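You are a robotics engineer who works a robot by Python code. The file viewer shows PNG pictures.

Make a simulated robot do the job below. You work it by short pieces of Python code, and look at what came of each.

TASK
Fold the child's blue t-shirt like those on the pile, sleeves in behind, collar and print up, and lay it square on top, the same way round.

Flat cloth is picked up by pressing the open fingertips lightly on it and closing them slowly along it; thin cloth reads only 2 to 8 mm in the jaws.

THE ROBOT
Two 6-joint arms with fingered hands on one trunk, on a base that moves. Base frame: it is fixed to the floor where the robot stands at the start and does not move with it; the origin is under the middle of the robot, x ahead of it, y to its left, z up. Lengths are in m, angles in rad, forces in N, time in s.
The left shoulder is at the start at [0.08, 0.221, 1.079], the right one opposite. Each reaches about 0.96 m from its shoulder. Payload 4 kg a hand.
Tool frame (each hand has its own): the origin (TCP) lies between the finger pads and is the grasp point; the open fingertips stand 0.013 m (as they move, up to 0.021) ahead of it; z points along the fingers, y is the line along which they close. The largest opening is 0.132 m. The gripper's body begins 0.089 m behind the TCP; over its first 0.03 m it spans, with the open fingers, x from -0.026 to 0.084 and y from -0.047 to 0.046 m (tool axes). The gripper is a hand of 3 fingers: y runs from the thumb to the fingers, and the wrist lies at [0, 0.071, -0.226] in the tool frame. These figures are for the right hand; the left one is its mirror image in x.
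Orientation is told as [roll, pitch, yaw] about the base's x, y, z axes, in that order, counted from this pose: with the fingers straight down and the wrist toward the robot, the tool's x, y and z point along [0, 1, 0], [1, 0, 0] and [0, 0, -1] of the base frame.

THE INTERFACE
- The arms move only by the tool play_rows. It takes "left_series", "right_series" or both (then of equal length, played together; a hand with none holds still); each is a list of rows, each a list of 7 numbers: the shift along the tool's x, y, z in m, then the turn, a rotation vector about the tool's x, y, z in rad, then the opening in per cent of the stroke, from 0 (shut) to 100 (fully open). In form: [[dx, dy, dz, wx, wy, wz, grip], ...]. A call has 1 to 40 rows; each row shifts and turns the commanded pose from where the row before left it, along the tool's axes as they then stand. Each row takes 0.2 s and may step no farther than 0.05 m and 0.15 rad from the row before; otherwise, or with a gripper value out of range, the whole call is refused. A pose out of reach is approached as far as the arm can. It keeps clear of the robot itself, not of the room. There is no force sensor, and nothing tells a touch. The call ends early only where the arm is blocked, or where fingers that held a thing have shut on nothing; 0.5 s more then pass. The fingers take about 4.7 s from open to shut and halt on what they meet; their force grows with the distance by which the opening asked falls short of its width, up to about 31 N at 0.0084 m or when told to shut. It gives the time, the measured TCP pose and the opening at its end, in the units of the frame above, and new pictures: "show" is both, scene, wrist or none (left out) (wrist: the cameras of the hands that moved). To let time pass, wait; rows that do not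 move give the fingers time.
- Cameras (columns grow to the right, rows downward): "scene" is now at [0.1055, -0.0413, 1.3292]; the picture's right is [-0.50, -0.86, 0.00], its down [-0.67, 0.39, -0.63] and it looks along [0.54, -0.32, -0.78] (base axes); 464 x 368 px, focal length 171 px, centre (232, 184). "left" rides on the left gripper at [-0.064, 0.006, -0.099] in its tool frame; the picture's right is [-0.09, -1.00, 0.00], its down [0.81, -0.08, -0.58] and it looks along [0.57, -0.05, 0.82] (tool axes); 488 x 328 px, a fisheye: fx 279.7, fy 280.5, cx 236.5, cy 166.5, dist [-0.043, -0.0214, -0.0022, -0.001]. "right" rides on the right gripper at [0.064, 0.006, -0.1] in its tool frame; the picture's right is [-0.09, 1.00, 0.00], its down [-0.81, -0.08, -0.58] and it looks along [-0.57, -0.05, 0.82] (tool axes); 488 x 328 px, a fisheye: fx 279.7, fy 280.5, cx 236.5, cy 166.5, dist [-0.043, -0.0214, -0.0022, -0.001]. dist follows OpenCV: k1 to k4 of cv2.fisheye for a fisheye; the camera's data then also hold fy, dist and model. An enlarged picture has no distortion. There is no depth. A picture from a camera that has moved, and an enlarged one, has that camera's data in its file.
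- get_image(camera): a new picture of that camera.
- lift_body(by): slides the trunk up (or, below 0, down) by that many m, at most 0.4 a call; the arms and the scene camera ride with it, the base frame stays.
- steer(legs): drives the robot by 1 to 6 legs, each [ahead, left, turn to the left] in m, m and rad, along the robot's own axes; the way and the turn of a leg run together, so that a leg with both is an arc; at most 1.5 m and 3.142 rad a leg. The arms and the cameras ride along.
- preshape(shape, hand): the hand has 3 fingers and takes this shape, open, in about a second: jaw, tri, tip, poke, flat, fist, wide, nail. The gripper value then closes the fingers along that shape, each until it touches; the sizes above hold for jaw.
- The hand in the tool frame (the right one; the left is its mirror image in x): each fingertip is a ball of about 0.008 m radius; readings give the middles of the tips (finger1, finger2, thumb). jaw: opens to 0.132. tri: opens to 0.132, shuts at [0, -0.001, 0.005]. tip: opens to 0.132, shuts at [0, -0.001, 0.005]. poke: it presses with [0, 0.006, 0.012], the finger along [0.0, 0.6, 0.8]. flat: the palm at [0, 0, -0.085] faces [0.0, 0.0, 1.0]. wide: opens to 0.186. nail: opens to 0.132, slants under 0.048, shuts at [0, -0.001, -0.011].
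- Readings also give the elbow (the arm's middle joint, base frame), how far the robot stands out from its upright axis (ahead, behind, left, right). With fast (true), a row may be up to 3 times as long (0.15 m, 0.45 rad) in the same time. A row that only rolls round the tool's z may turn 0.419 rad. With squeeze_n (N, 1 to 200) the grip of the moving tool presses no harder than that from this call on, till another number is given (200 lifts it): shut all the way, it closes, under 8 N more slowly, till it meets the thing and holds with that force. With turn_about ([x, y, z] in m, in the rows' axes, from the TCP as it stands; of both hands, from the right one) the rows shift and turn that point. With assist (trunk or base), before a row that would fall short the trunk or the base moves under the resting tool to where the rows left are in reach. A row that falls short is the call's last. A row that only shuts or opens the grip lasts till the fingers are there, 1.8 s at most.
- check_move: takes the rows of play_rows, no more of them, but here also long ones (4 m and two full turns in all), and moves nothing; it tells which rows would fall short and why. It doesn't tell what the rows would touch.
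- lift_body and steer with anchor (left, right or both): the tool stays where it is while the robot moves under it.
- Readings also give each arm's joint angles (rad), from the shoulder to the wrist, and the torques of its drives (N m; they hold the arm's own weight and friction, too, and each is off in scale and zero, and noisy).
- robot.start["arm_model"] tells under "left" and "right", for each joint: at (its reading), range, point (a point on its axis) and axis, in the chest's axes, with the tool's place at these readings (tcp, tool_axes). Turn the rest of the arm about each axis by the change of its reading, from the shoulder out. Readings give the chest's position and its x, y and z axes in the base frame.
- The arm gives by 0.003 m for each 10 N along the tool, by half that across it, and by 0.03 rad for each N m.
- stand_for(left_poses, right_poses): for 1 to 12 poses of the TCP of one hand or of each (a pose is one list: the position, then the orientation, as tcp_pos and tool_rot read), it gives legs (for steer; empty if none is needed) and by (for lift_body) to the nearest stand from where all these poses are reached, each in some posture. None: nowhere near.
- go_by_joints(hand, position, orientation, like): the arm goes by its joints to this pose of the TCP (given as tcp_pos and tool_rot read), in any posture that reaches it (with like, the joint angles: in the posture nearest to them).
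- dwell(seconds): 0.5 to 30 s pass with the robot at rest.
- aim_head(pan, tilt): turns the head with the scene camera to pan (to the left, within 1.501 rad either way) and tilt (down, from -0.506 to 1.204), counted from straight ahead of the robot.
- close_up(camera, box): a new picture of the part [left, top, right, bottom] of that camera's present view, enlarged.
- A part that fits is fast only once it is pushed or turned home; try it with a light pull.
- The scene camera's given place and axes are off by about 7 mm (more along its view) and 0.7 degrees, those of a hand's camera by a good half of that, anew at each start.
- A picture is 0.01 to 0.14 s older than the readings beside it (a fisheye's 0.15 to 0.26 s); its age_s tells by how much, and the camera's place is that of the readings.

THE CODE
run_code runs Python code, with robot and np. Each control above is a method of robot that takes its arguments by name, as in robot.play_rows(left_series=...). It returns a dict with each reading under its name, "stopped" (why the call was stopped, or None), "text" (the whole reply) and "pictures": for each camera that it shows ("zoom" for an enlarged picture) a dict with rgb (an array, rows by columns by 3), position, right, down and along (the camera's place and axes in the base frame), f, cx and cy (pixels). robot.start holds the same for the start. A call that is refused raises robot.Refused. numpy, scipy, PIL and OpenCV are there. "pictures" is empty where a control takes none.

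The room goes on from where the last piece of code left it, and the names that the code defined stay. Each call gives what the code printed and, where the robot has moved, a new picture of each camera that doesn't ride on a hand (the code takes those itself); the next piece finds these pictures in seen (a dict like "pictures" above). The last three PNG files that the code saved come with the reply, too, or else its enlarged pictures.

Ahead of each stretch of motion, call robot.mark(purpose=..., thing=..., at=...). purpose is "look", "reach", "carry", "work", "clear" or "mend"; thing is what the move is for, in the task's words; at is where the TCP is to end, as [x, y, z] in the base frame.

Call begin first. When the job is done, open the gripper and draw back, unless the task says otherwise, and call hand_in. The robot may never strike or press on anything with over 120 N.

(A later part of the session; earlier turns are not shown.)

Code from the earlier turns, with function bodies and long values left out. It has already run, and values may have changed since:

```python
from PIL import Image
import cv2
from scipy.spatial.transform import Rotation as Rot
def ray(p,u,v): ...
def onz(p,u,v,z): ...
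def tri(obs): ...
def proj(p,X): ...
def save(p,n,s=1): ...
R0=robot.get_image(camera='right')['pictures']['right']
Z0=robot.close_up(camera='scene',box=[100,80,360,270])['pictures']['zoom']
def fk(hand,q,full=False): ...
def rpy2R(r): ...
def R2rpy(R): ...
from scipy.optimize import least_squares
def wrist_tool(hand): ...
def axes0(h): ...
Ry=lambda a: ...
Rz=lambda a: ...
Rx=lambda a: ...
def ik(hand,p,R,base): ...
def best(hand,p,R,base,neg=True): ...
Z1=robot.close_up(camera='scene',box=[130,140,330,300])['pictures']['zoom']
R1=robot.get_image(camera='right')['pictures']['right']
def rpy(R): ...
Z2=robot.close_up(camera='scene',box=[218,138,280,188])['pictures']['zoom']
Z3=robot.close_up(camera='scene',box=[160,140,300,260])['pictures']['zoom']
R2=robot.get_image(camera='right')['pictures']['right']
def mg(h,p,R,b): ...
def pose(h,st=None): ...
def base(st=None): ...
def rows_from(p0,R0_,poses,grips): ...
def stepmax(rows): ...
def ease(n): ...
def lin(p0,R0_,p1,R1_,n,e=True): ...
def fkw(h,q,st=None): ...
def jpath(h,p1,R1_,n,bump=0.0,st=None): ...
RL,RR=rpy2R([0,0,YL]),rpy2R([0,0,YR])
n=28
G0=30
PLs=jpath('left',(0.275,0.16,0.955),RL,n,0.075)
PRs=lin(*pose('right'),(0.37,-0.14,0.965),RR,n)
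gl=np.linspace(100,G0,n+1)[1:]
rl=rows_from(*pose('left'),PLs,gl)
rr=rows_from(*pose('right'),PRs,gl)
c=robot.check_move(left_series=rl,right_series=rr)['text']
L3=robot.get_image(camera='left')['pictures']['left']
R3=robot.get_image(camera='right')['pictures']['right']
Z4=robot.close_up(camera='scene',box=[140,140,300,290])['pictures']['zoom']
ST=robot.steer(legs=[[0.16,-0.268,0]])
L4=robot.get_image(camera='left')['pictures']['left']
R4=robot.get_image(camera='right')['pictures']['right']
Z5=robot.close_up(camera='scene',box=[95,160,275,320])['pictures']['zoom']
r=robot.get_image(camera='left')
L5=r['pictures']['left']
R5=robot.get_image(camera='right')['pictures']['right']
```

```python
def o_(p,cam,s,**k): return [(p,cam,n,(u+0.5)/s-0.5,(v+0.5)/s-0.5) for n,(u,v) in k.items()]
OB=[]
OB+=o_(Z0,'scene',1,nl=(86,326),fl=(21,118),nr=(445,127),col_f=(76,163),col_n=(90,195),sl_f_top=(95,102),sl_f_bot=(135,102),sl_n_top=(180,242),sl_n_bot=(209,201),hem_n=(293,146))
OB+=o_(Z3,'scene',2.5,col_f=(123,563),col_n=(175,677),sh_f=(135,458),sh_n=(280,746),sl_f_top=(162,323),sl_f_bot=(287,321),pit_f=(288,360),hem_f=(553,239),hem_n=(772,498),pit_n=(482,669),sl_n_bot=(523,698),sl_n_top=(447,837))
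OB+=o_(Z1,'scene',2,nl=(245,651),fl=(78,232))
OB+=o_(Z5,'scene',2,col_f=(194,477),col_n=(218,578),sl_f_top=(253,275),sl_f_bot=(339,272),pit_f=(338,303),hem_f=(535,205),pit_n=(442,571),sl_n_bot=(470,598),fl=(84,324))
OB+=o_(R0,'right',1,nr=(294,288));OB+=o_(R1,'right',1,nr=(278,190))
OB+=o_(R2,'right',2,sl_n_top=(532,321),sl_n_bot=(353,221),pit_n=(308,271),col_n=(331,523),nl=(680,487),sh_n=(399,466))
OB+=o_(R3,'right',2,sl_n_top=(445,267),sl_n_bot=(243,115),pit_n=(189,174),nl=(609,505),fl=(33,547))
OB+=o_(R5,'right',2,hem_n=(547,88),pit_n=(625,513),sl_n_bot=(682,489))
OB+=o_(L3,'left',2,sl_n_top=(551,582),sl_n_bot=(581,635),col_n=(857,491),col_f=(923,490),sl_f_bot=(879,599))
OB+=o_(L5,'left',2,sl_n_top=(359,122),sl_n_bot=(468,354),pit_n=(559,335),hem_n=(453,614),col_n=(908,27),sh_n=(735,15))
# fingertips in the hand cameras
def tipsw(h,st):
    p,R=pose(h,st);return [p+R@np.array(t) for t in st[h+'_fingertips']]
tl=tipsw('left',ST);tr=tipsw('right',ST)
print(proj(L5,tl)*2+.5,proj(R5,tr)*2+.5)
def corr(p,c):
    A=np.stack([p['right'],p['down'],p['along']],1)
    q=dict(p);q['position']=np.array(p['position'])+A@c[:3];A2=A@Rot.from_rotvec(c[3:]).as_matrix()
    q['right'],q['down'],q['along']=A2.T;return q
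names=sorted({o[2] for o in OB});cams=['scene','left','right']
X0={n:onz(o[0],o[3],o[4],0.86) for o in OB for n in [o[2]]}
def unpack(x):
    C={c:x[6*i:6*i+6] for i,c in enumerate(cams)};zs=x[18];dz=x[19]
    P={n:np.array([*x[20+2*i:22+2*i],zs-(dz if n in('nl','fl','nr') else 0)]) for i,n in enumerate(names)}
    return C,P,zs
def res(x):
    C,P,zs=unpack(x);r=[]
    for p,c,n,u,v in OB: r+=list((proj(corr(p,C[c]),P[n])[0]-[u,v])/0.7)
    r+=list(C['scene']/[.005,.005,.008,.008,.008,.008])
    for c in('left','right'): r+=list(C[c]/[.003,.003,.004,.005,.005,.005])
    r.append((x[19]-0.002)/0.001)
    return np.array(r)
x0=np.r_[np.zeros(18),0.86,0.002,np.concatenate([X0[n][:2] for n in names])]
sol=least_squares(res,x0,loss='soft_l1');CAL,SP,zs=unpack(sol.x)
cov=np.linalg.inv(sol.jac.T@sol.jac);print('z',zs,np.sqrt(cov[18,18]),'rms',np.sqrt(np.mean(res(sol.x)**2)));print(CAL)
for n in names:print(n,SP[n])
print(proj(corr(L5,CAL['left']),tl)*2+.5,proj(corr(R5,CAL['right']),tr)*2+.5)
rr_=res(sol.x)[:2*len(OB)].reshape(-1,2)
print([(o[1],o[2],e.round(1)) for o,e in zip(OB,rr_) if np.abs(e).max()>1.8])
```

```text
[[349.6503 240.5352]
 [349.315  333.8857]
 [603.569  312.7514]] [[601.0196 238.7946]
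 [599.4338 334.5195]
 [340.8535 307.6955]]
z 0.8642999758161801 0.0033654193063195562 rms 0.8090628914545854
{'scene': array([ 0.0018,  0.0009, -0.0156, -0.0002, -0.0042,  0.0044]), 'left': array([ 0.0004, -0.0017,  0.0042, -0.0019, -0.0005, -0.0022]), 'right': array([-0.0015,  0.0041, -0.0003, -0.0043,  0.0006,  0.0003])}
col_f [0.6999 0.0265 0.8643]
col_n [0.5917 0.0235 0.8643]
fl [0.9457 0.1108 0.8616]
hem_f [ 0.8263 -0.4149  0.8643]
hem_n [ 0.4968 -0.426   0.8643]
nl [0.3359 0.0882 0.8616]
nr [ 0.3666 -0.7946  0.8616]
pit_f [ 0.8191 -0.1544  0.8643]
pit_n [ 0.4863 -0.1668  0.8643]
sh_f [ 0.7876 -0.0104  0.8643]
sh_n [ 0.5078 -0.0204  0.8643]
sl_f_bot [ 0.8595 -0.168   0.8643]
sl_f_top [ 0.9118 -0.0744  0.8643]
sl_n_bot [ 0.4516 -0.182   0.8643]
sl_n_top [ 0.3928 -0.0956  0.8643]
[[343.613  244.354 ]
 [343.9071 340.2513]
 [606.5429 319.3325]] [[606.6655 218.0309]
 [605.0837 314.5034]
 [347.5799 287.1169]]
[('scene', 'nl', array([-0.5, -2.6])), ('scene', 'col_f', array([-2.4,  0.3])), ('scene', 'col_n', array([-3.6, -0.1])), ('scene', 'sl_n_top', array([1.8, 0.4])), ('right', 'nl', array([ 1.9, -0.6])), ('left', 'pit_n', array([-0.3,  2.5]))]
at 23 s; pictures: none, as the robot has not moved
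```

```python
def nomtips(h,st):
    p,R=pose(h,st);s=-1 if h=='left' else 1;g=st[h+'_finger_gap']/2
    return np.array([p+R@np.array(t) for t in([s*0.012,g+0.008,0.005],[-s*0.012,g+0.008,0.005],[0,-g-0.0095,0.004])])
TIPO=[(L5,'left',nomtips('left',ST),np.array([(353,256),(355,342),(597,320)])/2-.25),(R5,'right',nomtips('right',ST),np.array([(601,218),(599,309),(354,284)])/2-.25)]
def res2(x):
    C,P,zs=unpack(x);r=list(res(x))
    for p,c,X,uv in TIPO: r+=list(((proj(corr(p,C[c]),X)-uv)/1.5).ravel())
    return np.array(r)
sol=least_squares(res2,sol.x,loss='soft_l1');CAL,SP,zs=unpack(sol.x)
cov=np.linalg.inv(sol.jac.T@sol.jac);print('z',zs,np.sqrt(cov[18,18]));print(CAL);print(res2(sol.x)[-12:])
for n in names:print(n,SP[n])
def cp(p,cam): return corr(p,CAL[cam])
def topview(p,z,xr=(0.33,0.97),yr=(-0.80,0.10),res=0.0008,grid=0.05,name=None):
    xs=np.arange(xr[1],xr[0],-res);ys=np.arange(yr[1],yr[0],-res)
    X,Y=np.meshgrid(xs,ys,indexing='ij');uv=proj(p,np.stack([X.ravel(),Y.ravel(),np.full(X.size,z)],1)).astype(np.float32)
    im=cv2.remap(p['rgb'],uv[:,0].reshape(X.shape),uv[:,1].reshape(X.shape),cv2.INTER_CUBIC)
    ov=im.copy()
    if grid:
      for x in np.arange(np.ceil(xr[0]/grid)*grid,xr[1],grid):
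        i=int(round((xr[1]-x)/res));cv2.line(ov,(0,i),(im.shape[1],i),(255,255,255),1);cv2.putText(im,'%.2f'%x,(2,i-2),0,0.4,(200,0,0),1);cv2.putText(ov,'%.2f'%x,(2,i-2),0,0.4,(200,0,0),1)
      for y in np.arange(np.ceil(yr[0]/grid)*grid,yr[1],grid):
        j=int(round((yr[1]-y)/res));cv2.line(ov,(j,0),(j,im.shape[0]),(255,255,255),1);cv2.putText(im,'%.2f'%y,(j+2,12),0,0.4,(200,0,0),1);cv2.putText(ov,'%.2f'%y,(j+2,12),0,0.4,(200,0,0),1)
    im=cv2.addWeighted(im,0.75,ov,0.25,0)
    if name: Image.fromarray(im).save(name)
    return im
topview(cp(Z5,'scene'),zs,name='a.png')
Z6=robot.close_up(camera='scene',box=[195,165,260,217])['pictures']['zoom'];save(Z6,'b.png',2.5)
print(tri([(cp(Z2,'scene'),603/2.5,393/2.5),(cp(R0,'right'),463.5,220)]))
```

```text
z 0.8653513960789448 0.0010668992263090037
{'scene': array([ 0.0013,  0.001 , -0.0176, -0.0004, -0.0044,  0.0036]), 'left': array([-0.0003, -0.0026,  0.002 , -0.0026, -0.0008, -0.002 ]), 'right': array([-0.0006,  0.005 , -0.001 , -0.0052,  0.0016, -0.0003])}
[-1.4602 -2.599  -1.1883 -0.0673  3.2813  0.0878  0.1916 -1.1923  0.0781
 -0.3328 -2.1459  0.6203]
col_f [0.6988 0.0278 0.8654]
col_n [0.5907 0.0249 0.8654]
fl [0.9446 0.1123 0.8627]
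hem_f [ 0.8255 -0.4137  0.8654]
hem_n [ 0.4959 -0.4252  0.8654]
nl [0.3348 0.0894 0.8627]
nr [ 0.3679 -0.7958  0.8627]
pit_f [ 0.8181 -0.1531  0.8654]
pit_n [ 0.4854 -0.1658  0.8654]
sh_f [ 0.7866 -0.009   0.8654]
sh_n [ 0.5068 -0.0189  0.8654]
sl_f_bot [ 0.8586 -0.1667  0.8654]
sl_f_top [ 0.9108 -0.073   0.8654]
sl_n_bot [ 0.4506 -0.181   0.8654]
sl_n_top [ 0.3917 -0.0944  0.8654]
(array([ 0.8211, -0.6026,  0.8923]), [0.00537744529522525, 0.005377445295225407])
at 23 s; pictures: a.png, b.png
```

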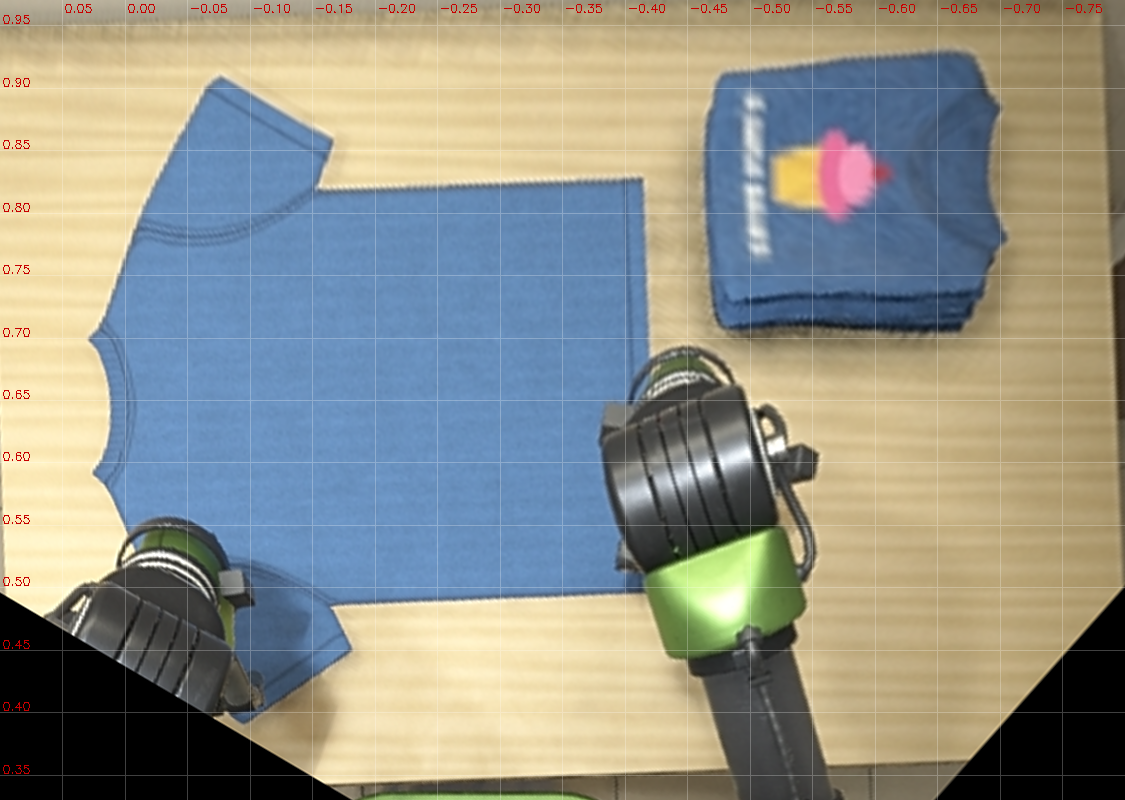

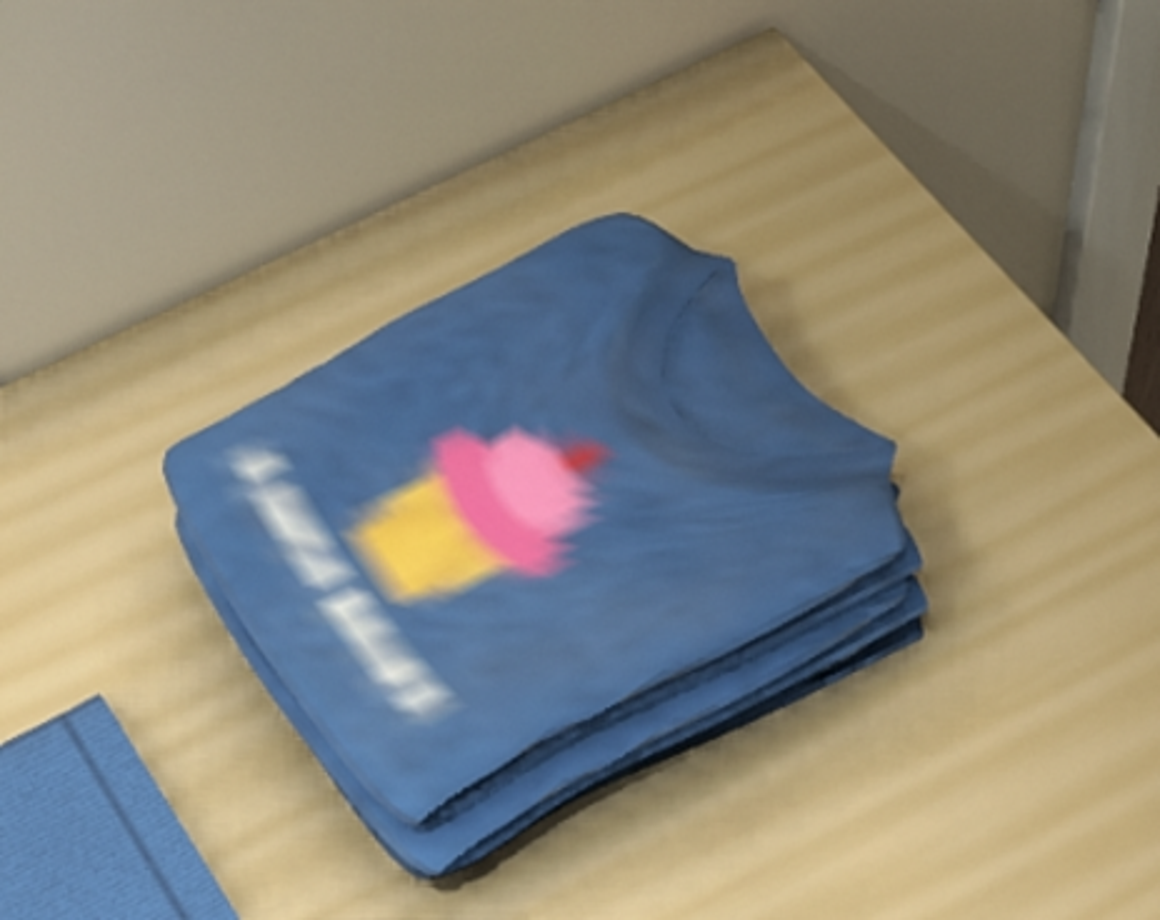

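```python
O=(SP['col_f']+SP['col_n'])[:2]/2;H=(SP['hem_f']+SP['hem_n'])[:2]/2
eu=(H-O)/np.linalg.norm(H-O);ev=np.array([-eu[1],eu[0]]);print(O,eu,ev)
def W(u,v,z): return np.array([*(O+eu*u+ev*v),z])
def UV(p): return np.array([(np.array(p)[:2]-O)@eu,(np.array(p)[:2]-O)@ev])
for n in names: print(n,UV(SP[n]))
RL,RR=rpy2R([0,0,-3.05]),rpy2R([0,0,3.1])
CMD={};GR={'left':30,'right':30}
def play(L=None,R=None,gl=None,gr=None,frm='cmd',check=True,**kw):
    global ST
    a={}
    for h,P,g in(('left',L,gl),('right',R,gr)):
        if P is None: continue
        if g is None: g=GR[h]
        if np.isscalar(g): g=[g]*len(P)
        s=CMD[h] if (frm=='cmd' and h in CMD) else pose(h)
        a[h+'_series']=rows_from(*s,P,g)
    if check:
        c=robot.check_move(**a)['text']
        if 'every row is in reach' not in c: print(c);raise RuntimeError('reach')
    ST=robot.play_rows(**a,**kw)
    for h,P in(('left',L),('right',R)):
        if P is None: continue
        CMD[h]=P[-1];GR[h]=a[h+'_series'][-1][6]
        p,Q=pose(h)
        print(h,'t',ST['time'],'p',p,'err',p-P[-1][0],'rot',Rot.from_matrix(Q@P[-1][1].T).as_rotvec().round(3),'gap',ST[h+'_finger_gap'],'\n  tq',ST[h+'_joint torques'],'tips',ST[h+'_fingertips'])
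    if ST['stopped']: print('STOPPED',ST['stopped']);CMD.clear()
    return ST
def pics(*c,s=2):
    out=[]
    for i,k in enumerate(c):
        p=cp(robot.get_image(camera=k)['pictures'][k],k);save(p,'abc'[i]+'.png',s);out.append(p)
    return out
gL=W(0.12,-0.2215,0.89);gR=W(0.427,-0.1385,0.89)
robot.mark(purpose='reach',thing="t-shirt's near sleeve and hem corner",at=list(gL))
play(lin(*pose('left'),gL,RL,6),lin(*pose('right'),gR,RR,6),24,24,frm='meas')
L6,R6=pics('left','right')
```

```text
[0.6447 0.0263] [ 0.0357 -0.9994] [0.9994 0.0357]
col_f [0.0005 0.0541]
col_n [-0.0005 -0.0541]
fl [-0.0752  0.3027]
hem_f [0.4462 0.1649]
hem_n [ 0.4459 -0.1649]
nl [-0.0741 -0.3075]
nr [ 0.8117 -0.3061]
pit_f [0.1855 0.1669]
pit_n [ 0.1863 -0.1661]
sh_f [0.0404 0.1405]
sh_n [ 0.0402 -0.1395]
sl_f_bot [0.2005 0.2068]
sl_f_top [0.1088 0.2623]
sl_n_bot [ 0.2002 -0.2014]
sl_n_top [ 0.1116 -0.2572]
left t 25.0 p [ 0.4294 -0.1042  0.8899] err [ 0.0017 -0.0027 -0.0001] rot [-0.002  0.002  0.003] gap 0.0316 
  tq [-0.74, -4.83, -0.71, 6.33, -0.36, 0.96, 0.37] tips [[-0.0114, 0.0241, 0.0051], [0.0125, 0.0237, 0.0053], [-0.0004, -0.0251, 0.0038]]
right t 25.0 p [ 0.5228 -0.4077  0.8889] err [ 0.0012 -0.0023 -0.0011] rot [ 0.002  0.005 -0.004] gap 0.0307 
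  tq [1.56, 1.0, 0.24, 9.69, -0.49, 0.37, -0.05] tips [[0.0126, 0.0233, 0.0052], [-0.0123, 0.0237, 0.0045], [0.0, -0.0247, 0.0043]]
at 25 s; pictures: scene, a.png, b.png
```

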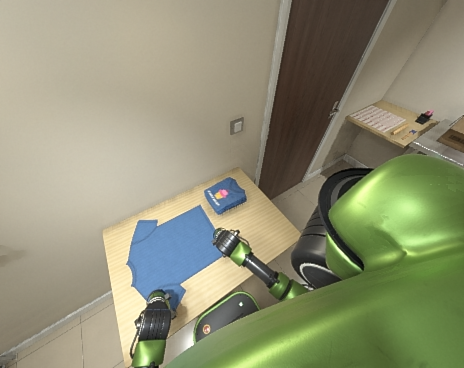

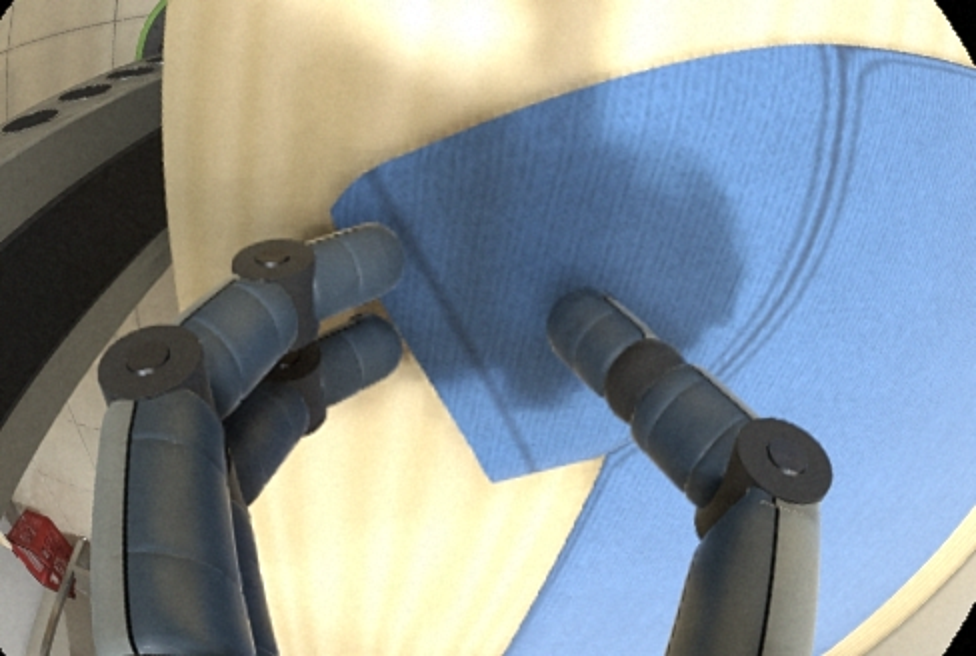

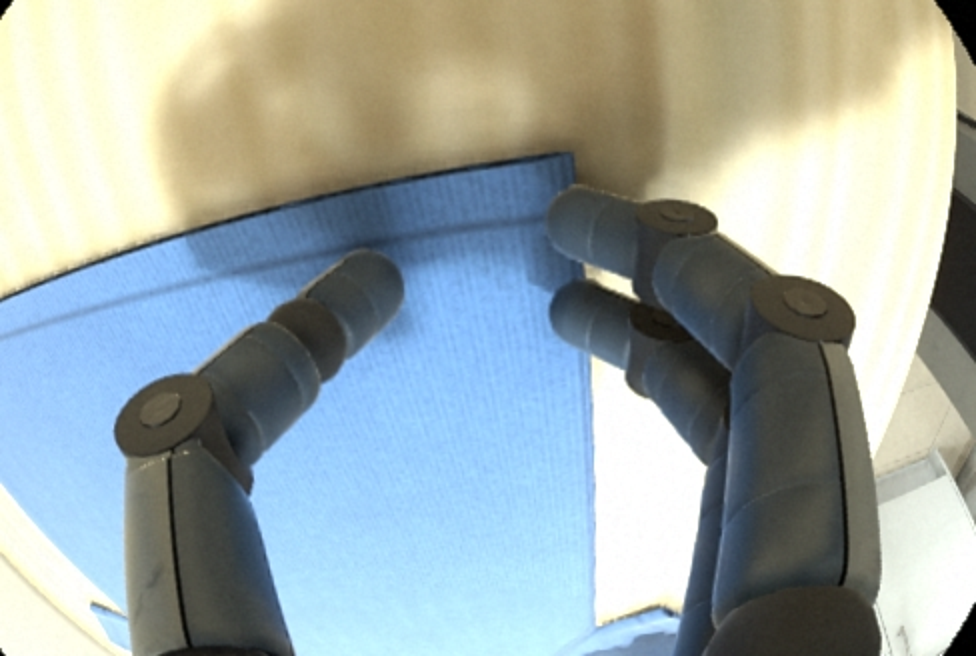

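```python
print(ST['chest position'],ST['robot x, y, heading'],ST['chest axes'])
L6r=robot.get_image(camera='left')['pictures']['left'];R6r=robot.get_image(camera='right')['pictures']['right']
print(tri([(L6,330/2-.25,211/2-.25),(cp(L5,'left'),359/2-.25,122/2-.25)]),tri([(L6,494/2-.25,483/2-.25),(cp(L5,'left'),468/2-.25,354/2-.25)]),tri([(R6,573/2-.25,152/2-.25),(cp(R5,'right'),547/2-.25,88/2-.25)]))
OB+=o_(L6r,'left',2,sl_n_top=(330,211),sl_n_bot=(494,483),pit_n=(604,457),sh_n=(842,45))
OB+=o_(R6r,'right',2,hem_n=(573,152),pit_n=(596,627),sl_n_bot=(664,607))
sol=least_squares(res2,sol.x,loss='soft_l1');CAL,SP,zs=unpack(sol.x)
print('z',zs);print(CAL)
rr_=res(sol.x)[:2*len(OB)].reshape(-1,2);print(rr_[-7:])
for n in names:print(n,SP[n],UV(SP[n]))
for h in('left','right'): print([UV(t) for t in tipsw(h,ST)])
```

```text
[0.1613, -0.267, 1.4794] [0.1581, -0.2655, -0.009] [[1.0, -0.0046, -0.0003], [0.0046, 1.0, -0.0001], [0.0003, 0.0001, 1.0]]
(array([ 0.3932, -0.0926,  0.8725]), [0.0004778390915991114, 0.000477839091599181]) (array([ 0.4496, -0.1777,  0.8709]), [7.756692111542566e-07, 7.75669211212342e-07]) (array([ 0.4942, -0.4218,  0.8482]), [0.00016661049686659998, 0.000166610496866664])
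z 0.8656600611344112
{'scene': array([ 0.002 ,  0.0005, -0.0177, -0.0002, -0.0046,  0.0038]), 'left': array([-0.    , -0.0031,  0.0016, -0.0058, -0.0014, -0.0018]), 'right': array([-0.0007,  0.0053, -0.002 , -0.0036,  0.0008,  0.0001])}
[[-0.5564 -1.8273]
 [-0.0505 -3.5469]
 [ 1.2963  1.3379]
 [ 0.2288 -0.5442]
 [ 0.4565  1.2193]
 [ 1.7008  0.6758]
 [-2.021   0.0042]]
col_f [0.6993 0.0272 0.8657] [0.001  0.0546]
col_n [0.5909 0.0244 0.8657] [-0.     -0.0538]
fl [0.9452 0.1116 0.8631] [-0.0745  0.3033]
hem_f [ 0.8259 -0.4144  0.8657] [0.4469 0.1653]
hem_n [ 0.4968 -0.4271  0.8657] [ 0.4478 -0.1641]
nl [0.335  0.0887 0.8631] [-0.0734 -0.3073]
nr [ 0.3671 -0.795   0.8631] [ 0.8109 -0.3068]
pit_f [ 0.8186 -0.1537  0.8657] [0.1861 0.1673]
pit_n [ 0.4856 -0.1663  0.8657] [ 0.1868 -0.1659]
sh_f [ 0.7871 -0.0097  0.8657] [0.0411 0.1409]
sh_n [ 0.507  -0.0199  0.8657] [ 0.0413 -0.1393]
sl_f_bot [ 0.8592 -0.1673  0.8657] [0.2012 0.2074]
sl_f_top [ 0.9113 -0.0737  0.8657] [0.1095 0.2628]
sl_n_bot [ 0.4508 -0.1817  0.8657] [ 0.201  -0.2013]
sl_n_top [ 0.3922 -0.095   0.8657] [ 0.1122 -0.2568]
[array([ 0.1128, -0.2446]), array([ 0.1366, -0.2428]), array([ 0.1209, -0.1948])]
[array([ 0.44  , -0.1616]), array([ 0.4152, -0.16  ]), array([ 0.4314, -0.1128])]
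at 25 s; pictures: none, as the robot has not moved
```

```python
for h,d in(('left',(-0.0015,-0.001)),('right',(0.001,-0.001))):
    pass
gL=W(0.1185,-0.2225,0.877);gR=W(0.428,-0.139,0.878)
robot.mark(purpose='reach',thing="t-shirt's near sleeve and hem corner",at=list(gL))
play(lin(*CMD['left'],gL,RL,4),lin(*CMD['right'],gR,RR,4))
L7,R7=pics('left','right')
```

```text
left t 26.2 p [ 0.4281 -0.1026  0.8771] err [ 0.0015 -0.0025  0.0001] rot [-0.002  0.002  0.003] gap 0.0316 
  tq [-0.53, -4.59, -1.15, 5.9, -0.31, 0.99, 0.31] tips [[-0.0114, 0.0241, 0.0051], [0.0125, 0.0237, 0.0053], [-0.0004, -0.0251, 0.0038]]
right t 26.2 p [ 0.5229 -0.4088  0.8773] err [ 0.0018 -0.0024 -0.0007] rot [ 0.002  0.004 -0.004] gap 0.0307 
  tq [1.57, 0.41, -0.18, 8.69, -0.33, 0.38, -0.17] tips [[0.0126, 0.0233, 0.0052], [-0.0123, 0.0237, 0.0045], [0.0, -0.0247, 0.0043]]
at 26 s; pictures: scene, a.png, b.png
```

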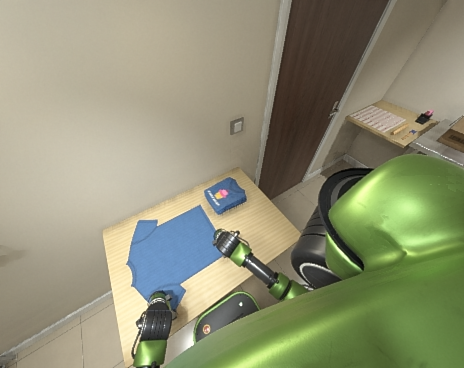

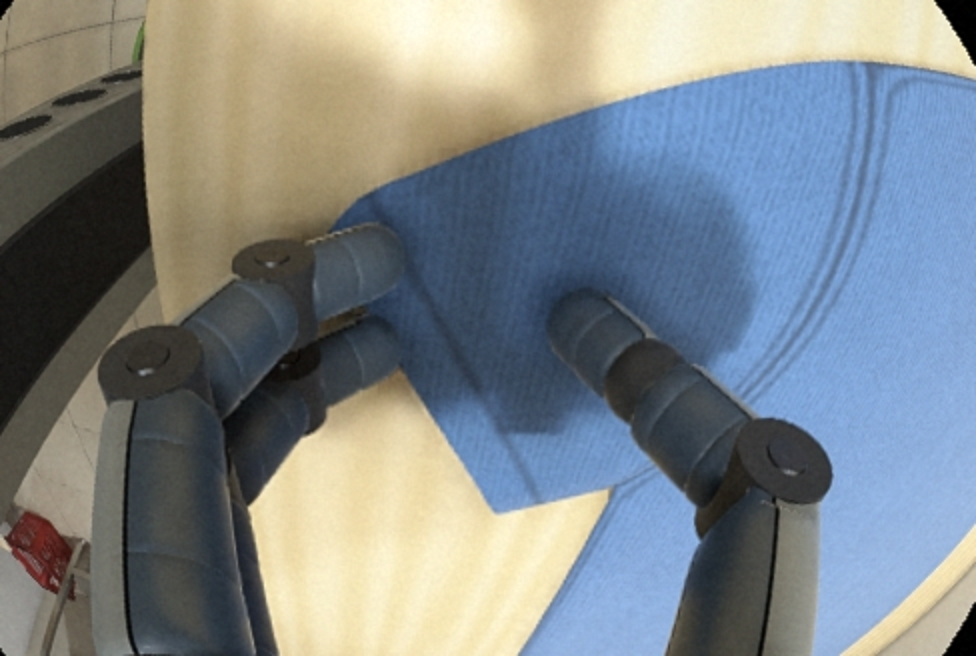

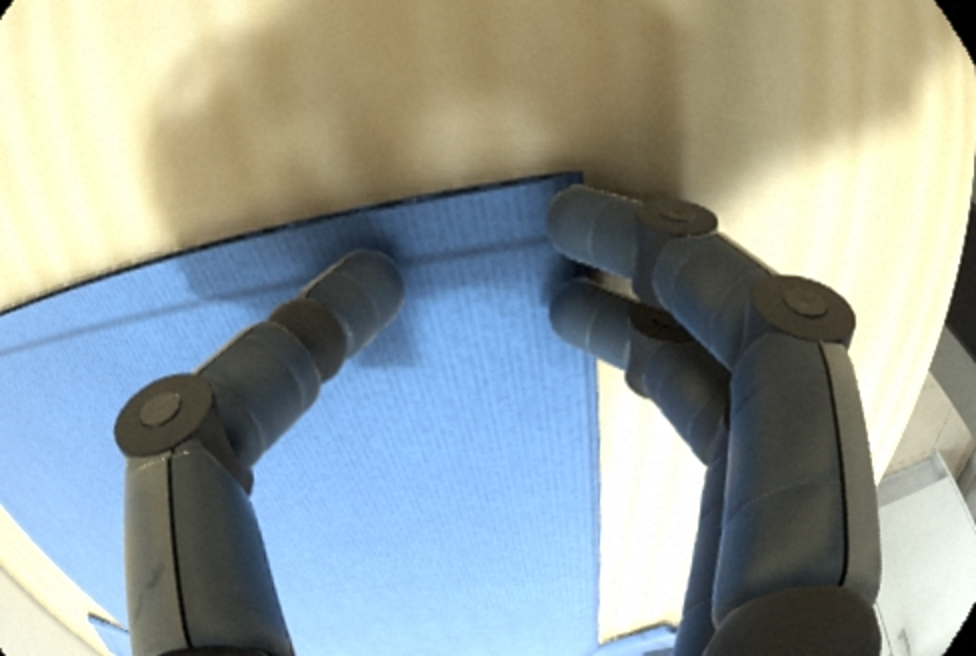

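```python
def dz(h,d,n=2): 
    p,R=CMD[h];return lin(p,R,p+np.array([0,0,d]),R,n,False)
play(dz('left',-0.0025),dz('right',-0.0028))
L7b,R7b=pics('left','right')
print(np.abs(L7b['rgb'].astype(int)-L7['rgb']).mean())
```

```text
left t 27.0 p [ 0.4281 -0.1026  0.8762] err [ 0.0015 -0.0025  0.0017] rot [-0.002 -0.     0.003] gap 0.0316 
  tq [-0.47, -4.99, -1.33, 4.88, -0.13, 0.93, 0.31] tips [[-0.0114, 0.0241, 0.0051], [0.0125, 0.0237, 0.0053], [-0.0004, -0.0251, 0.0038]]
right t 27.0 p [ 0.5226 -0.4086  0.876 ] err [ 0.0015 -0.0022  0.0008] rot [ 0.002 -0.    -0.004] gap 0.0307 
  tq [1.33, 0.28, -0.15, 7.72, -0.12, 0.13, -0.06] tips [[0.0126, 0.0233, 0.0052], [-0.0118, 0.0229, 0.0052], [0.0, -0.0247, 0.0043]]
9.716540467146475
at 27 s; pictures: scene, a.png, b.png
```

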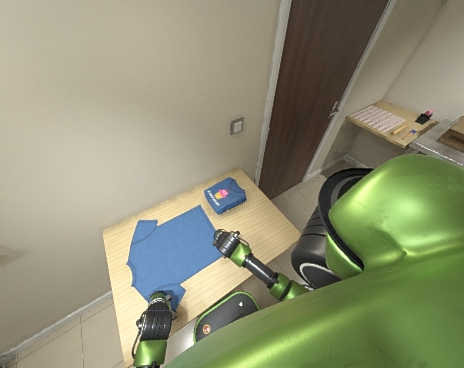

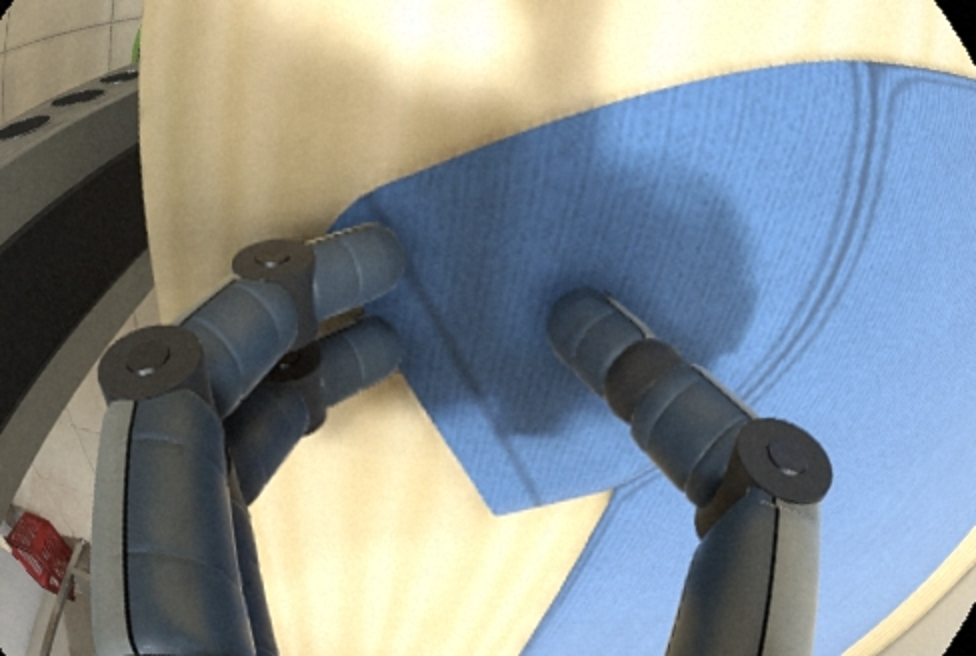

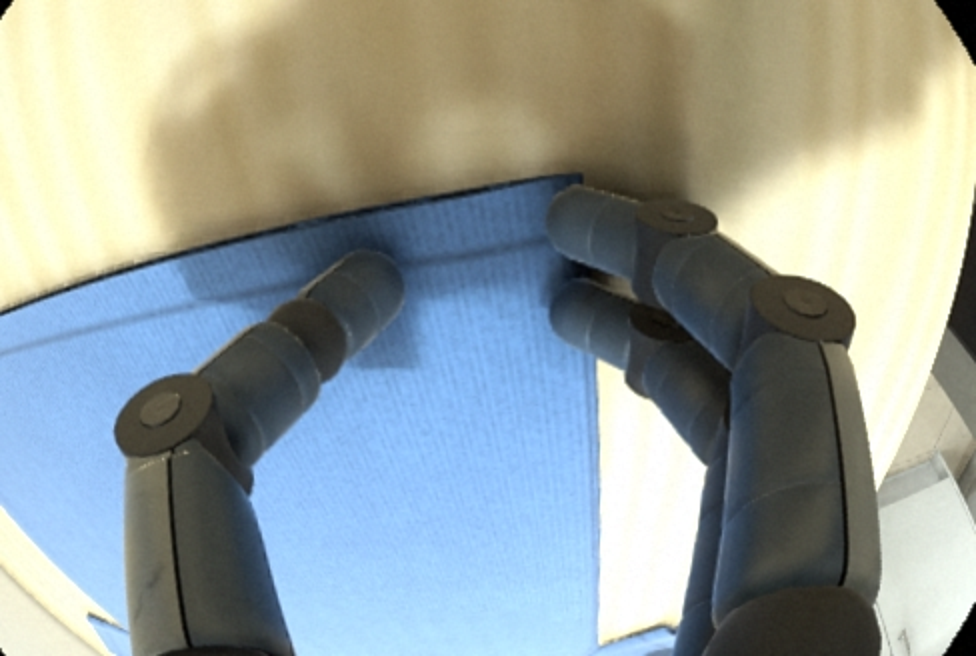

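```python
def closing(h,g0,n,keep,g1=0):
    # keep=+1: thumb stays, -1: fingers stay, 0: symmetric
    p,R=CMD[h];gs=np.linspace(g0,g1,n+1)[1:]
    P=[(p-keep*R[:,1]*(g0-max(g,2))/100*0.132/2,R) for g in gs]
    return P+[P[-1]],list(gs)+[g1]
robot.mark(purpose='work',thing="pinch the t-shirt's near sleeve and hem corner",at=list(W(0.1185,-0.208,0.876)))
PL_,gl=closing('left',24,8,1);PR_,gr=closing('right',24,8,1)
play(PL_,PR_,gl,gr)
L8,R8=pics('left','right')
```

```text
left t 30.2 p [ 0.4431 -0.1015  0.8747] err [ 0.002  -0.0028  0.0002] rot [-0.002  0.002  0.003] gap 0.0014 
  tq [-0.86, -4.11, -1.26, 6.52, -0.33, 0.96, 0.38] tips [[-0.012, 0.0012, 0.0014], [0.0115, 0.0017, 0.0015], [0.0, 0.0017, -0.0031]]
right t 30.2 p [ 0.5379 -0.4088  0.8744] err [ 0.0023 -0.0018 -0.0008] rot [ 0.002  0.005 -0.004] gap 0.0081 
  tq [1.88, 1.74, 0.35, 8.84, -0.38, 0.25, -0.13] tips [[0.012, 0.0059, 0.0026], [-0.0124, 0.0086, 0.0033], [0.0006, -0.0039, -0.0013]]
at 30 s; pictures: scene, a.png, b.png
```

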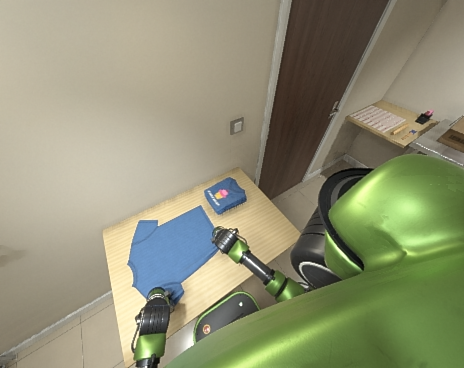

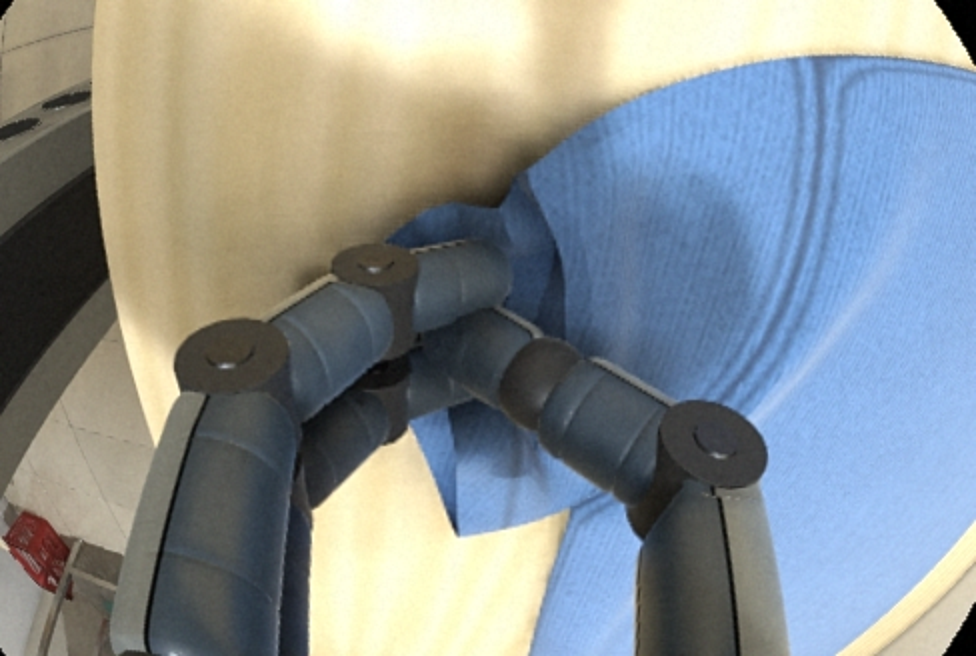

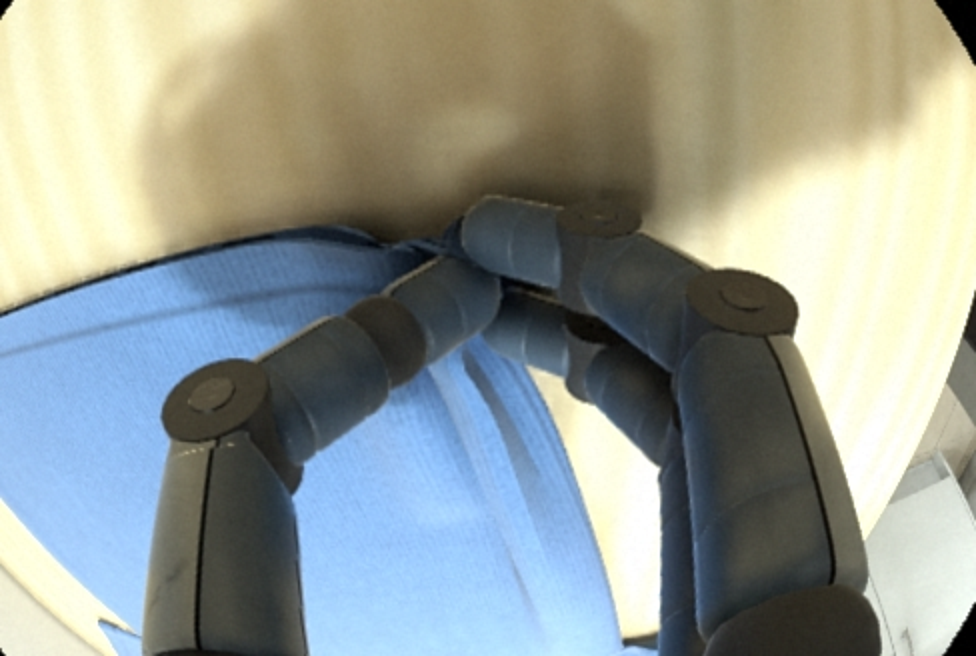

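```python
save(robot.close_up(camera='left',box=[160,70,330,240])['pictures']['zoom'],'a.png',2)
save(robot.close_up(camera='right',box=[150,60,320,230])['pictures']['zoom'],'b.png',2)
def scene_top(z=0.866,box=[95,160,275,320],name='c.png',**k):
    p=cp(robot.close_up(camera='scene',box=box)['pictures']['zoom'],'scene');topview(p,z,name=name,**k);return p
Z8=scene_top()
```

```text
at 30 s; pictures: a.png, b.png, c.png
```

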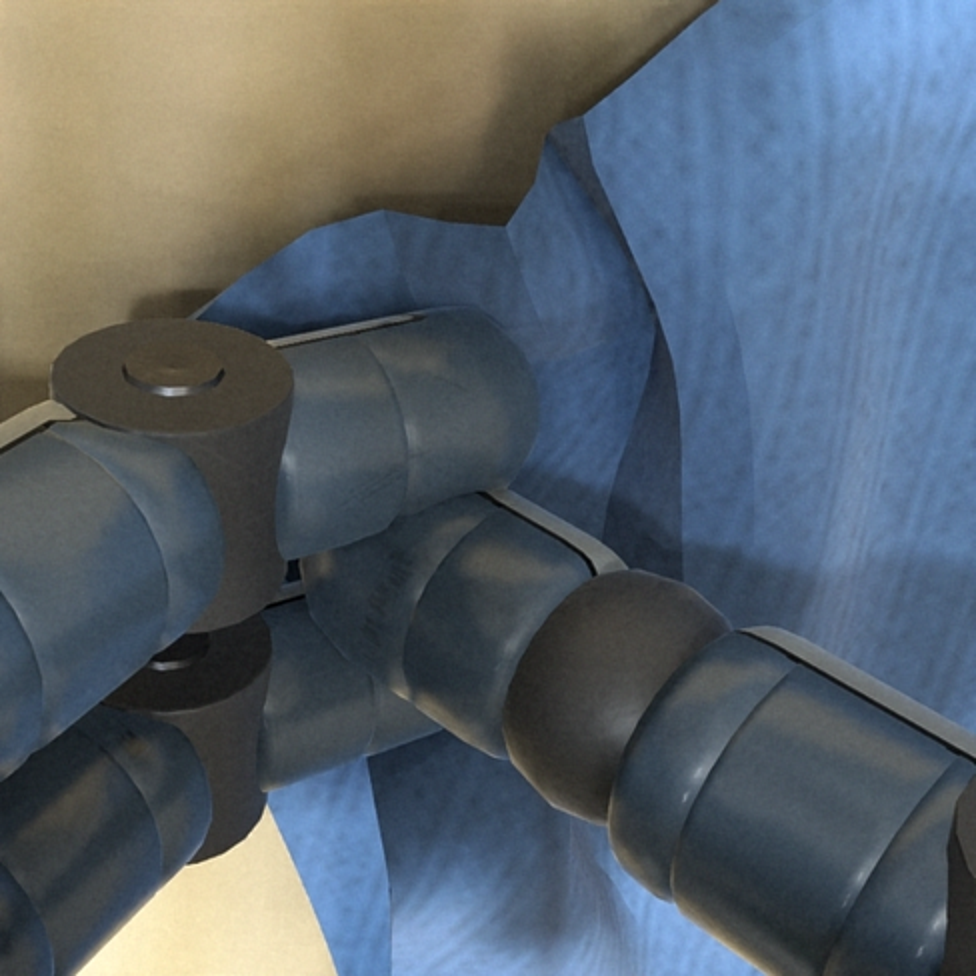

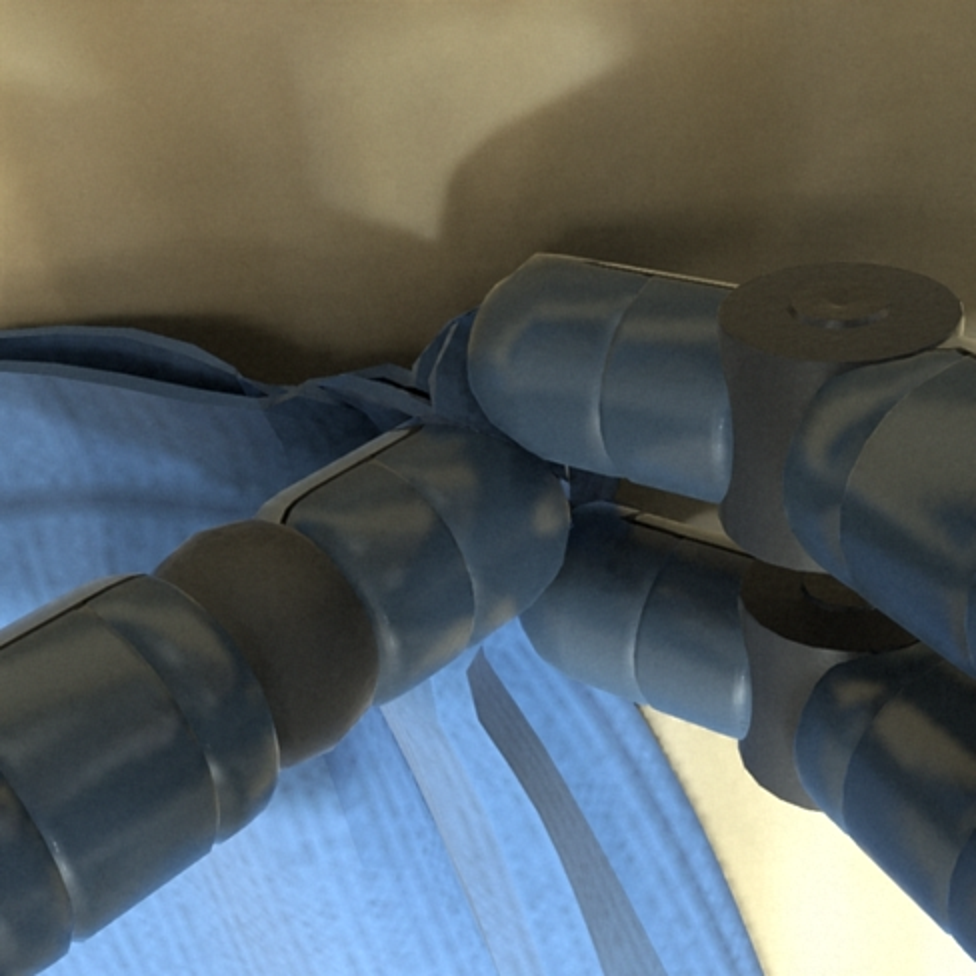

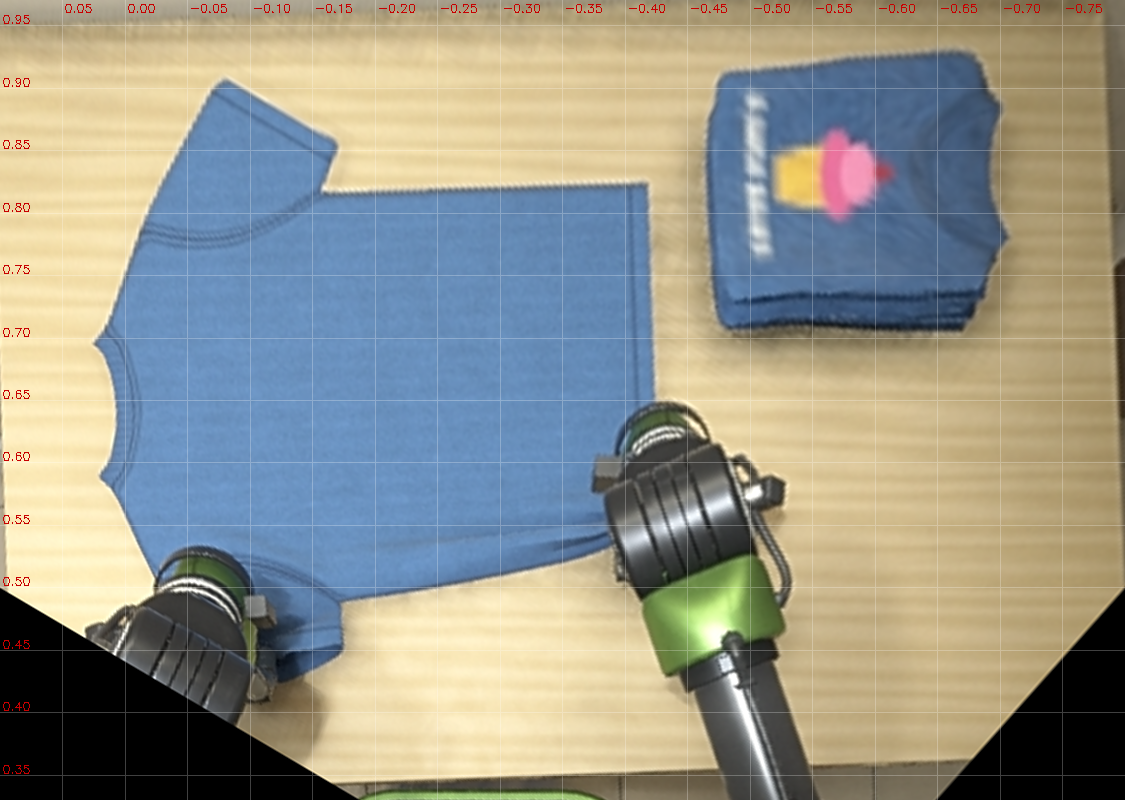

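```python
robot.mark(purpose='work',thing="fold the t-shirt's near side",at=list(W(0.1185,-0.2,0.90)))
pl,_=CMD['left'];pr,_=CMD['right']
play(lin(pl,RL,pl+np.array([0.005,0,0.025]),RL,4),lin(pr,RR,pr+np.array([0.003,0,0.015]),RR,4))
L9,R9=pics('left','right')
```

```text
left t 32.4 p [ 0.4474 -0.1008  0.9001] err [ 0.0013 -0.0021  0.0006] rot [-0.002  0.002  0.003] gap 0.002 
  tq [-0.84, -4.31, -1.21, 6.76, -0.3, 0.99, 0.32] tips [[-0.0122, 0.0051, 0.0037], [0.012, 0.0053, 0.0037], [0.0002, -0.0053, 0.0006]]
right t 32.4 p [ 0.541  -0.4088  0.8885] err [ 0.0024 -0.0018 -0.0017] rot [ 0.002  0.005 -0.004] gap 0.0081 
  tq [1.52, 1.42, -0.26, 9.76, -0.47, 0.26, -0.14] tips [[0.012, 0.0059, 0.0026], [-0.0124, 0.0086, 0.0033], [0.0006, -0.0039, -0.0013]]
at 32 s; pictures: scene, a.png, b.png
```

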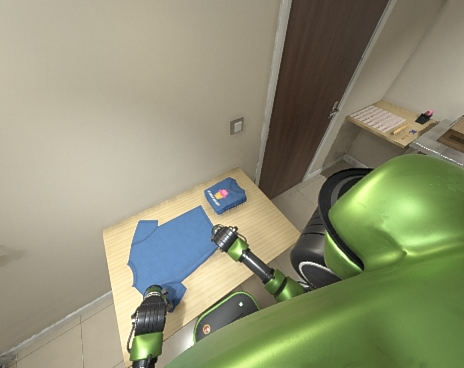

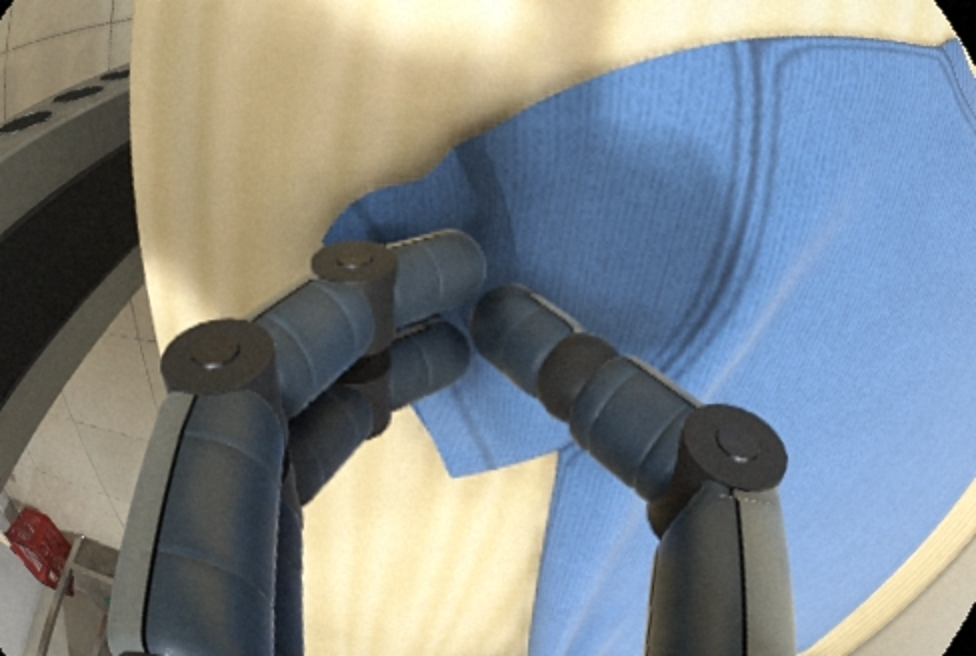

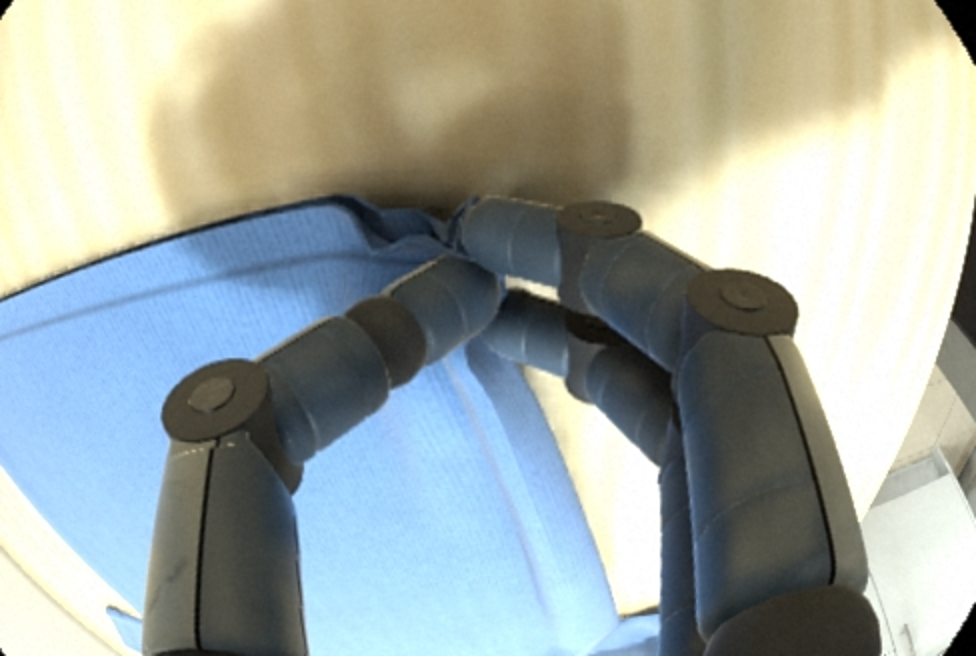

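```python
topview(L9,0.866,xr=(0.36,0.62),yr=(-0.25,0.03),res=0.0003,grid=0.02,name='a.png')
topview(cp(L5,'left'),0.866,xr=(0.36,0.62),yr=(-0.25,0.03),res=0.0003,grid=0.02,name='b.png')
save(robot.close_up(camera='right',box=[150,60,320,230])['pictures']['zoom'],'c.png',2)
```

```text
at 32 s; pictures: a.png, b.png, c.png
```

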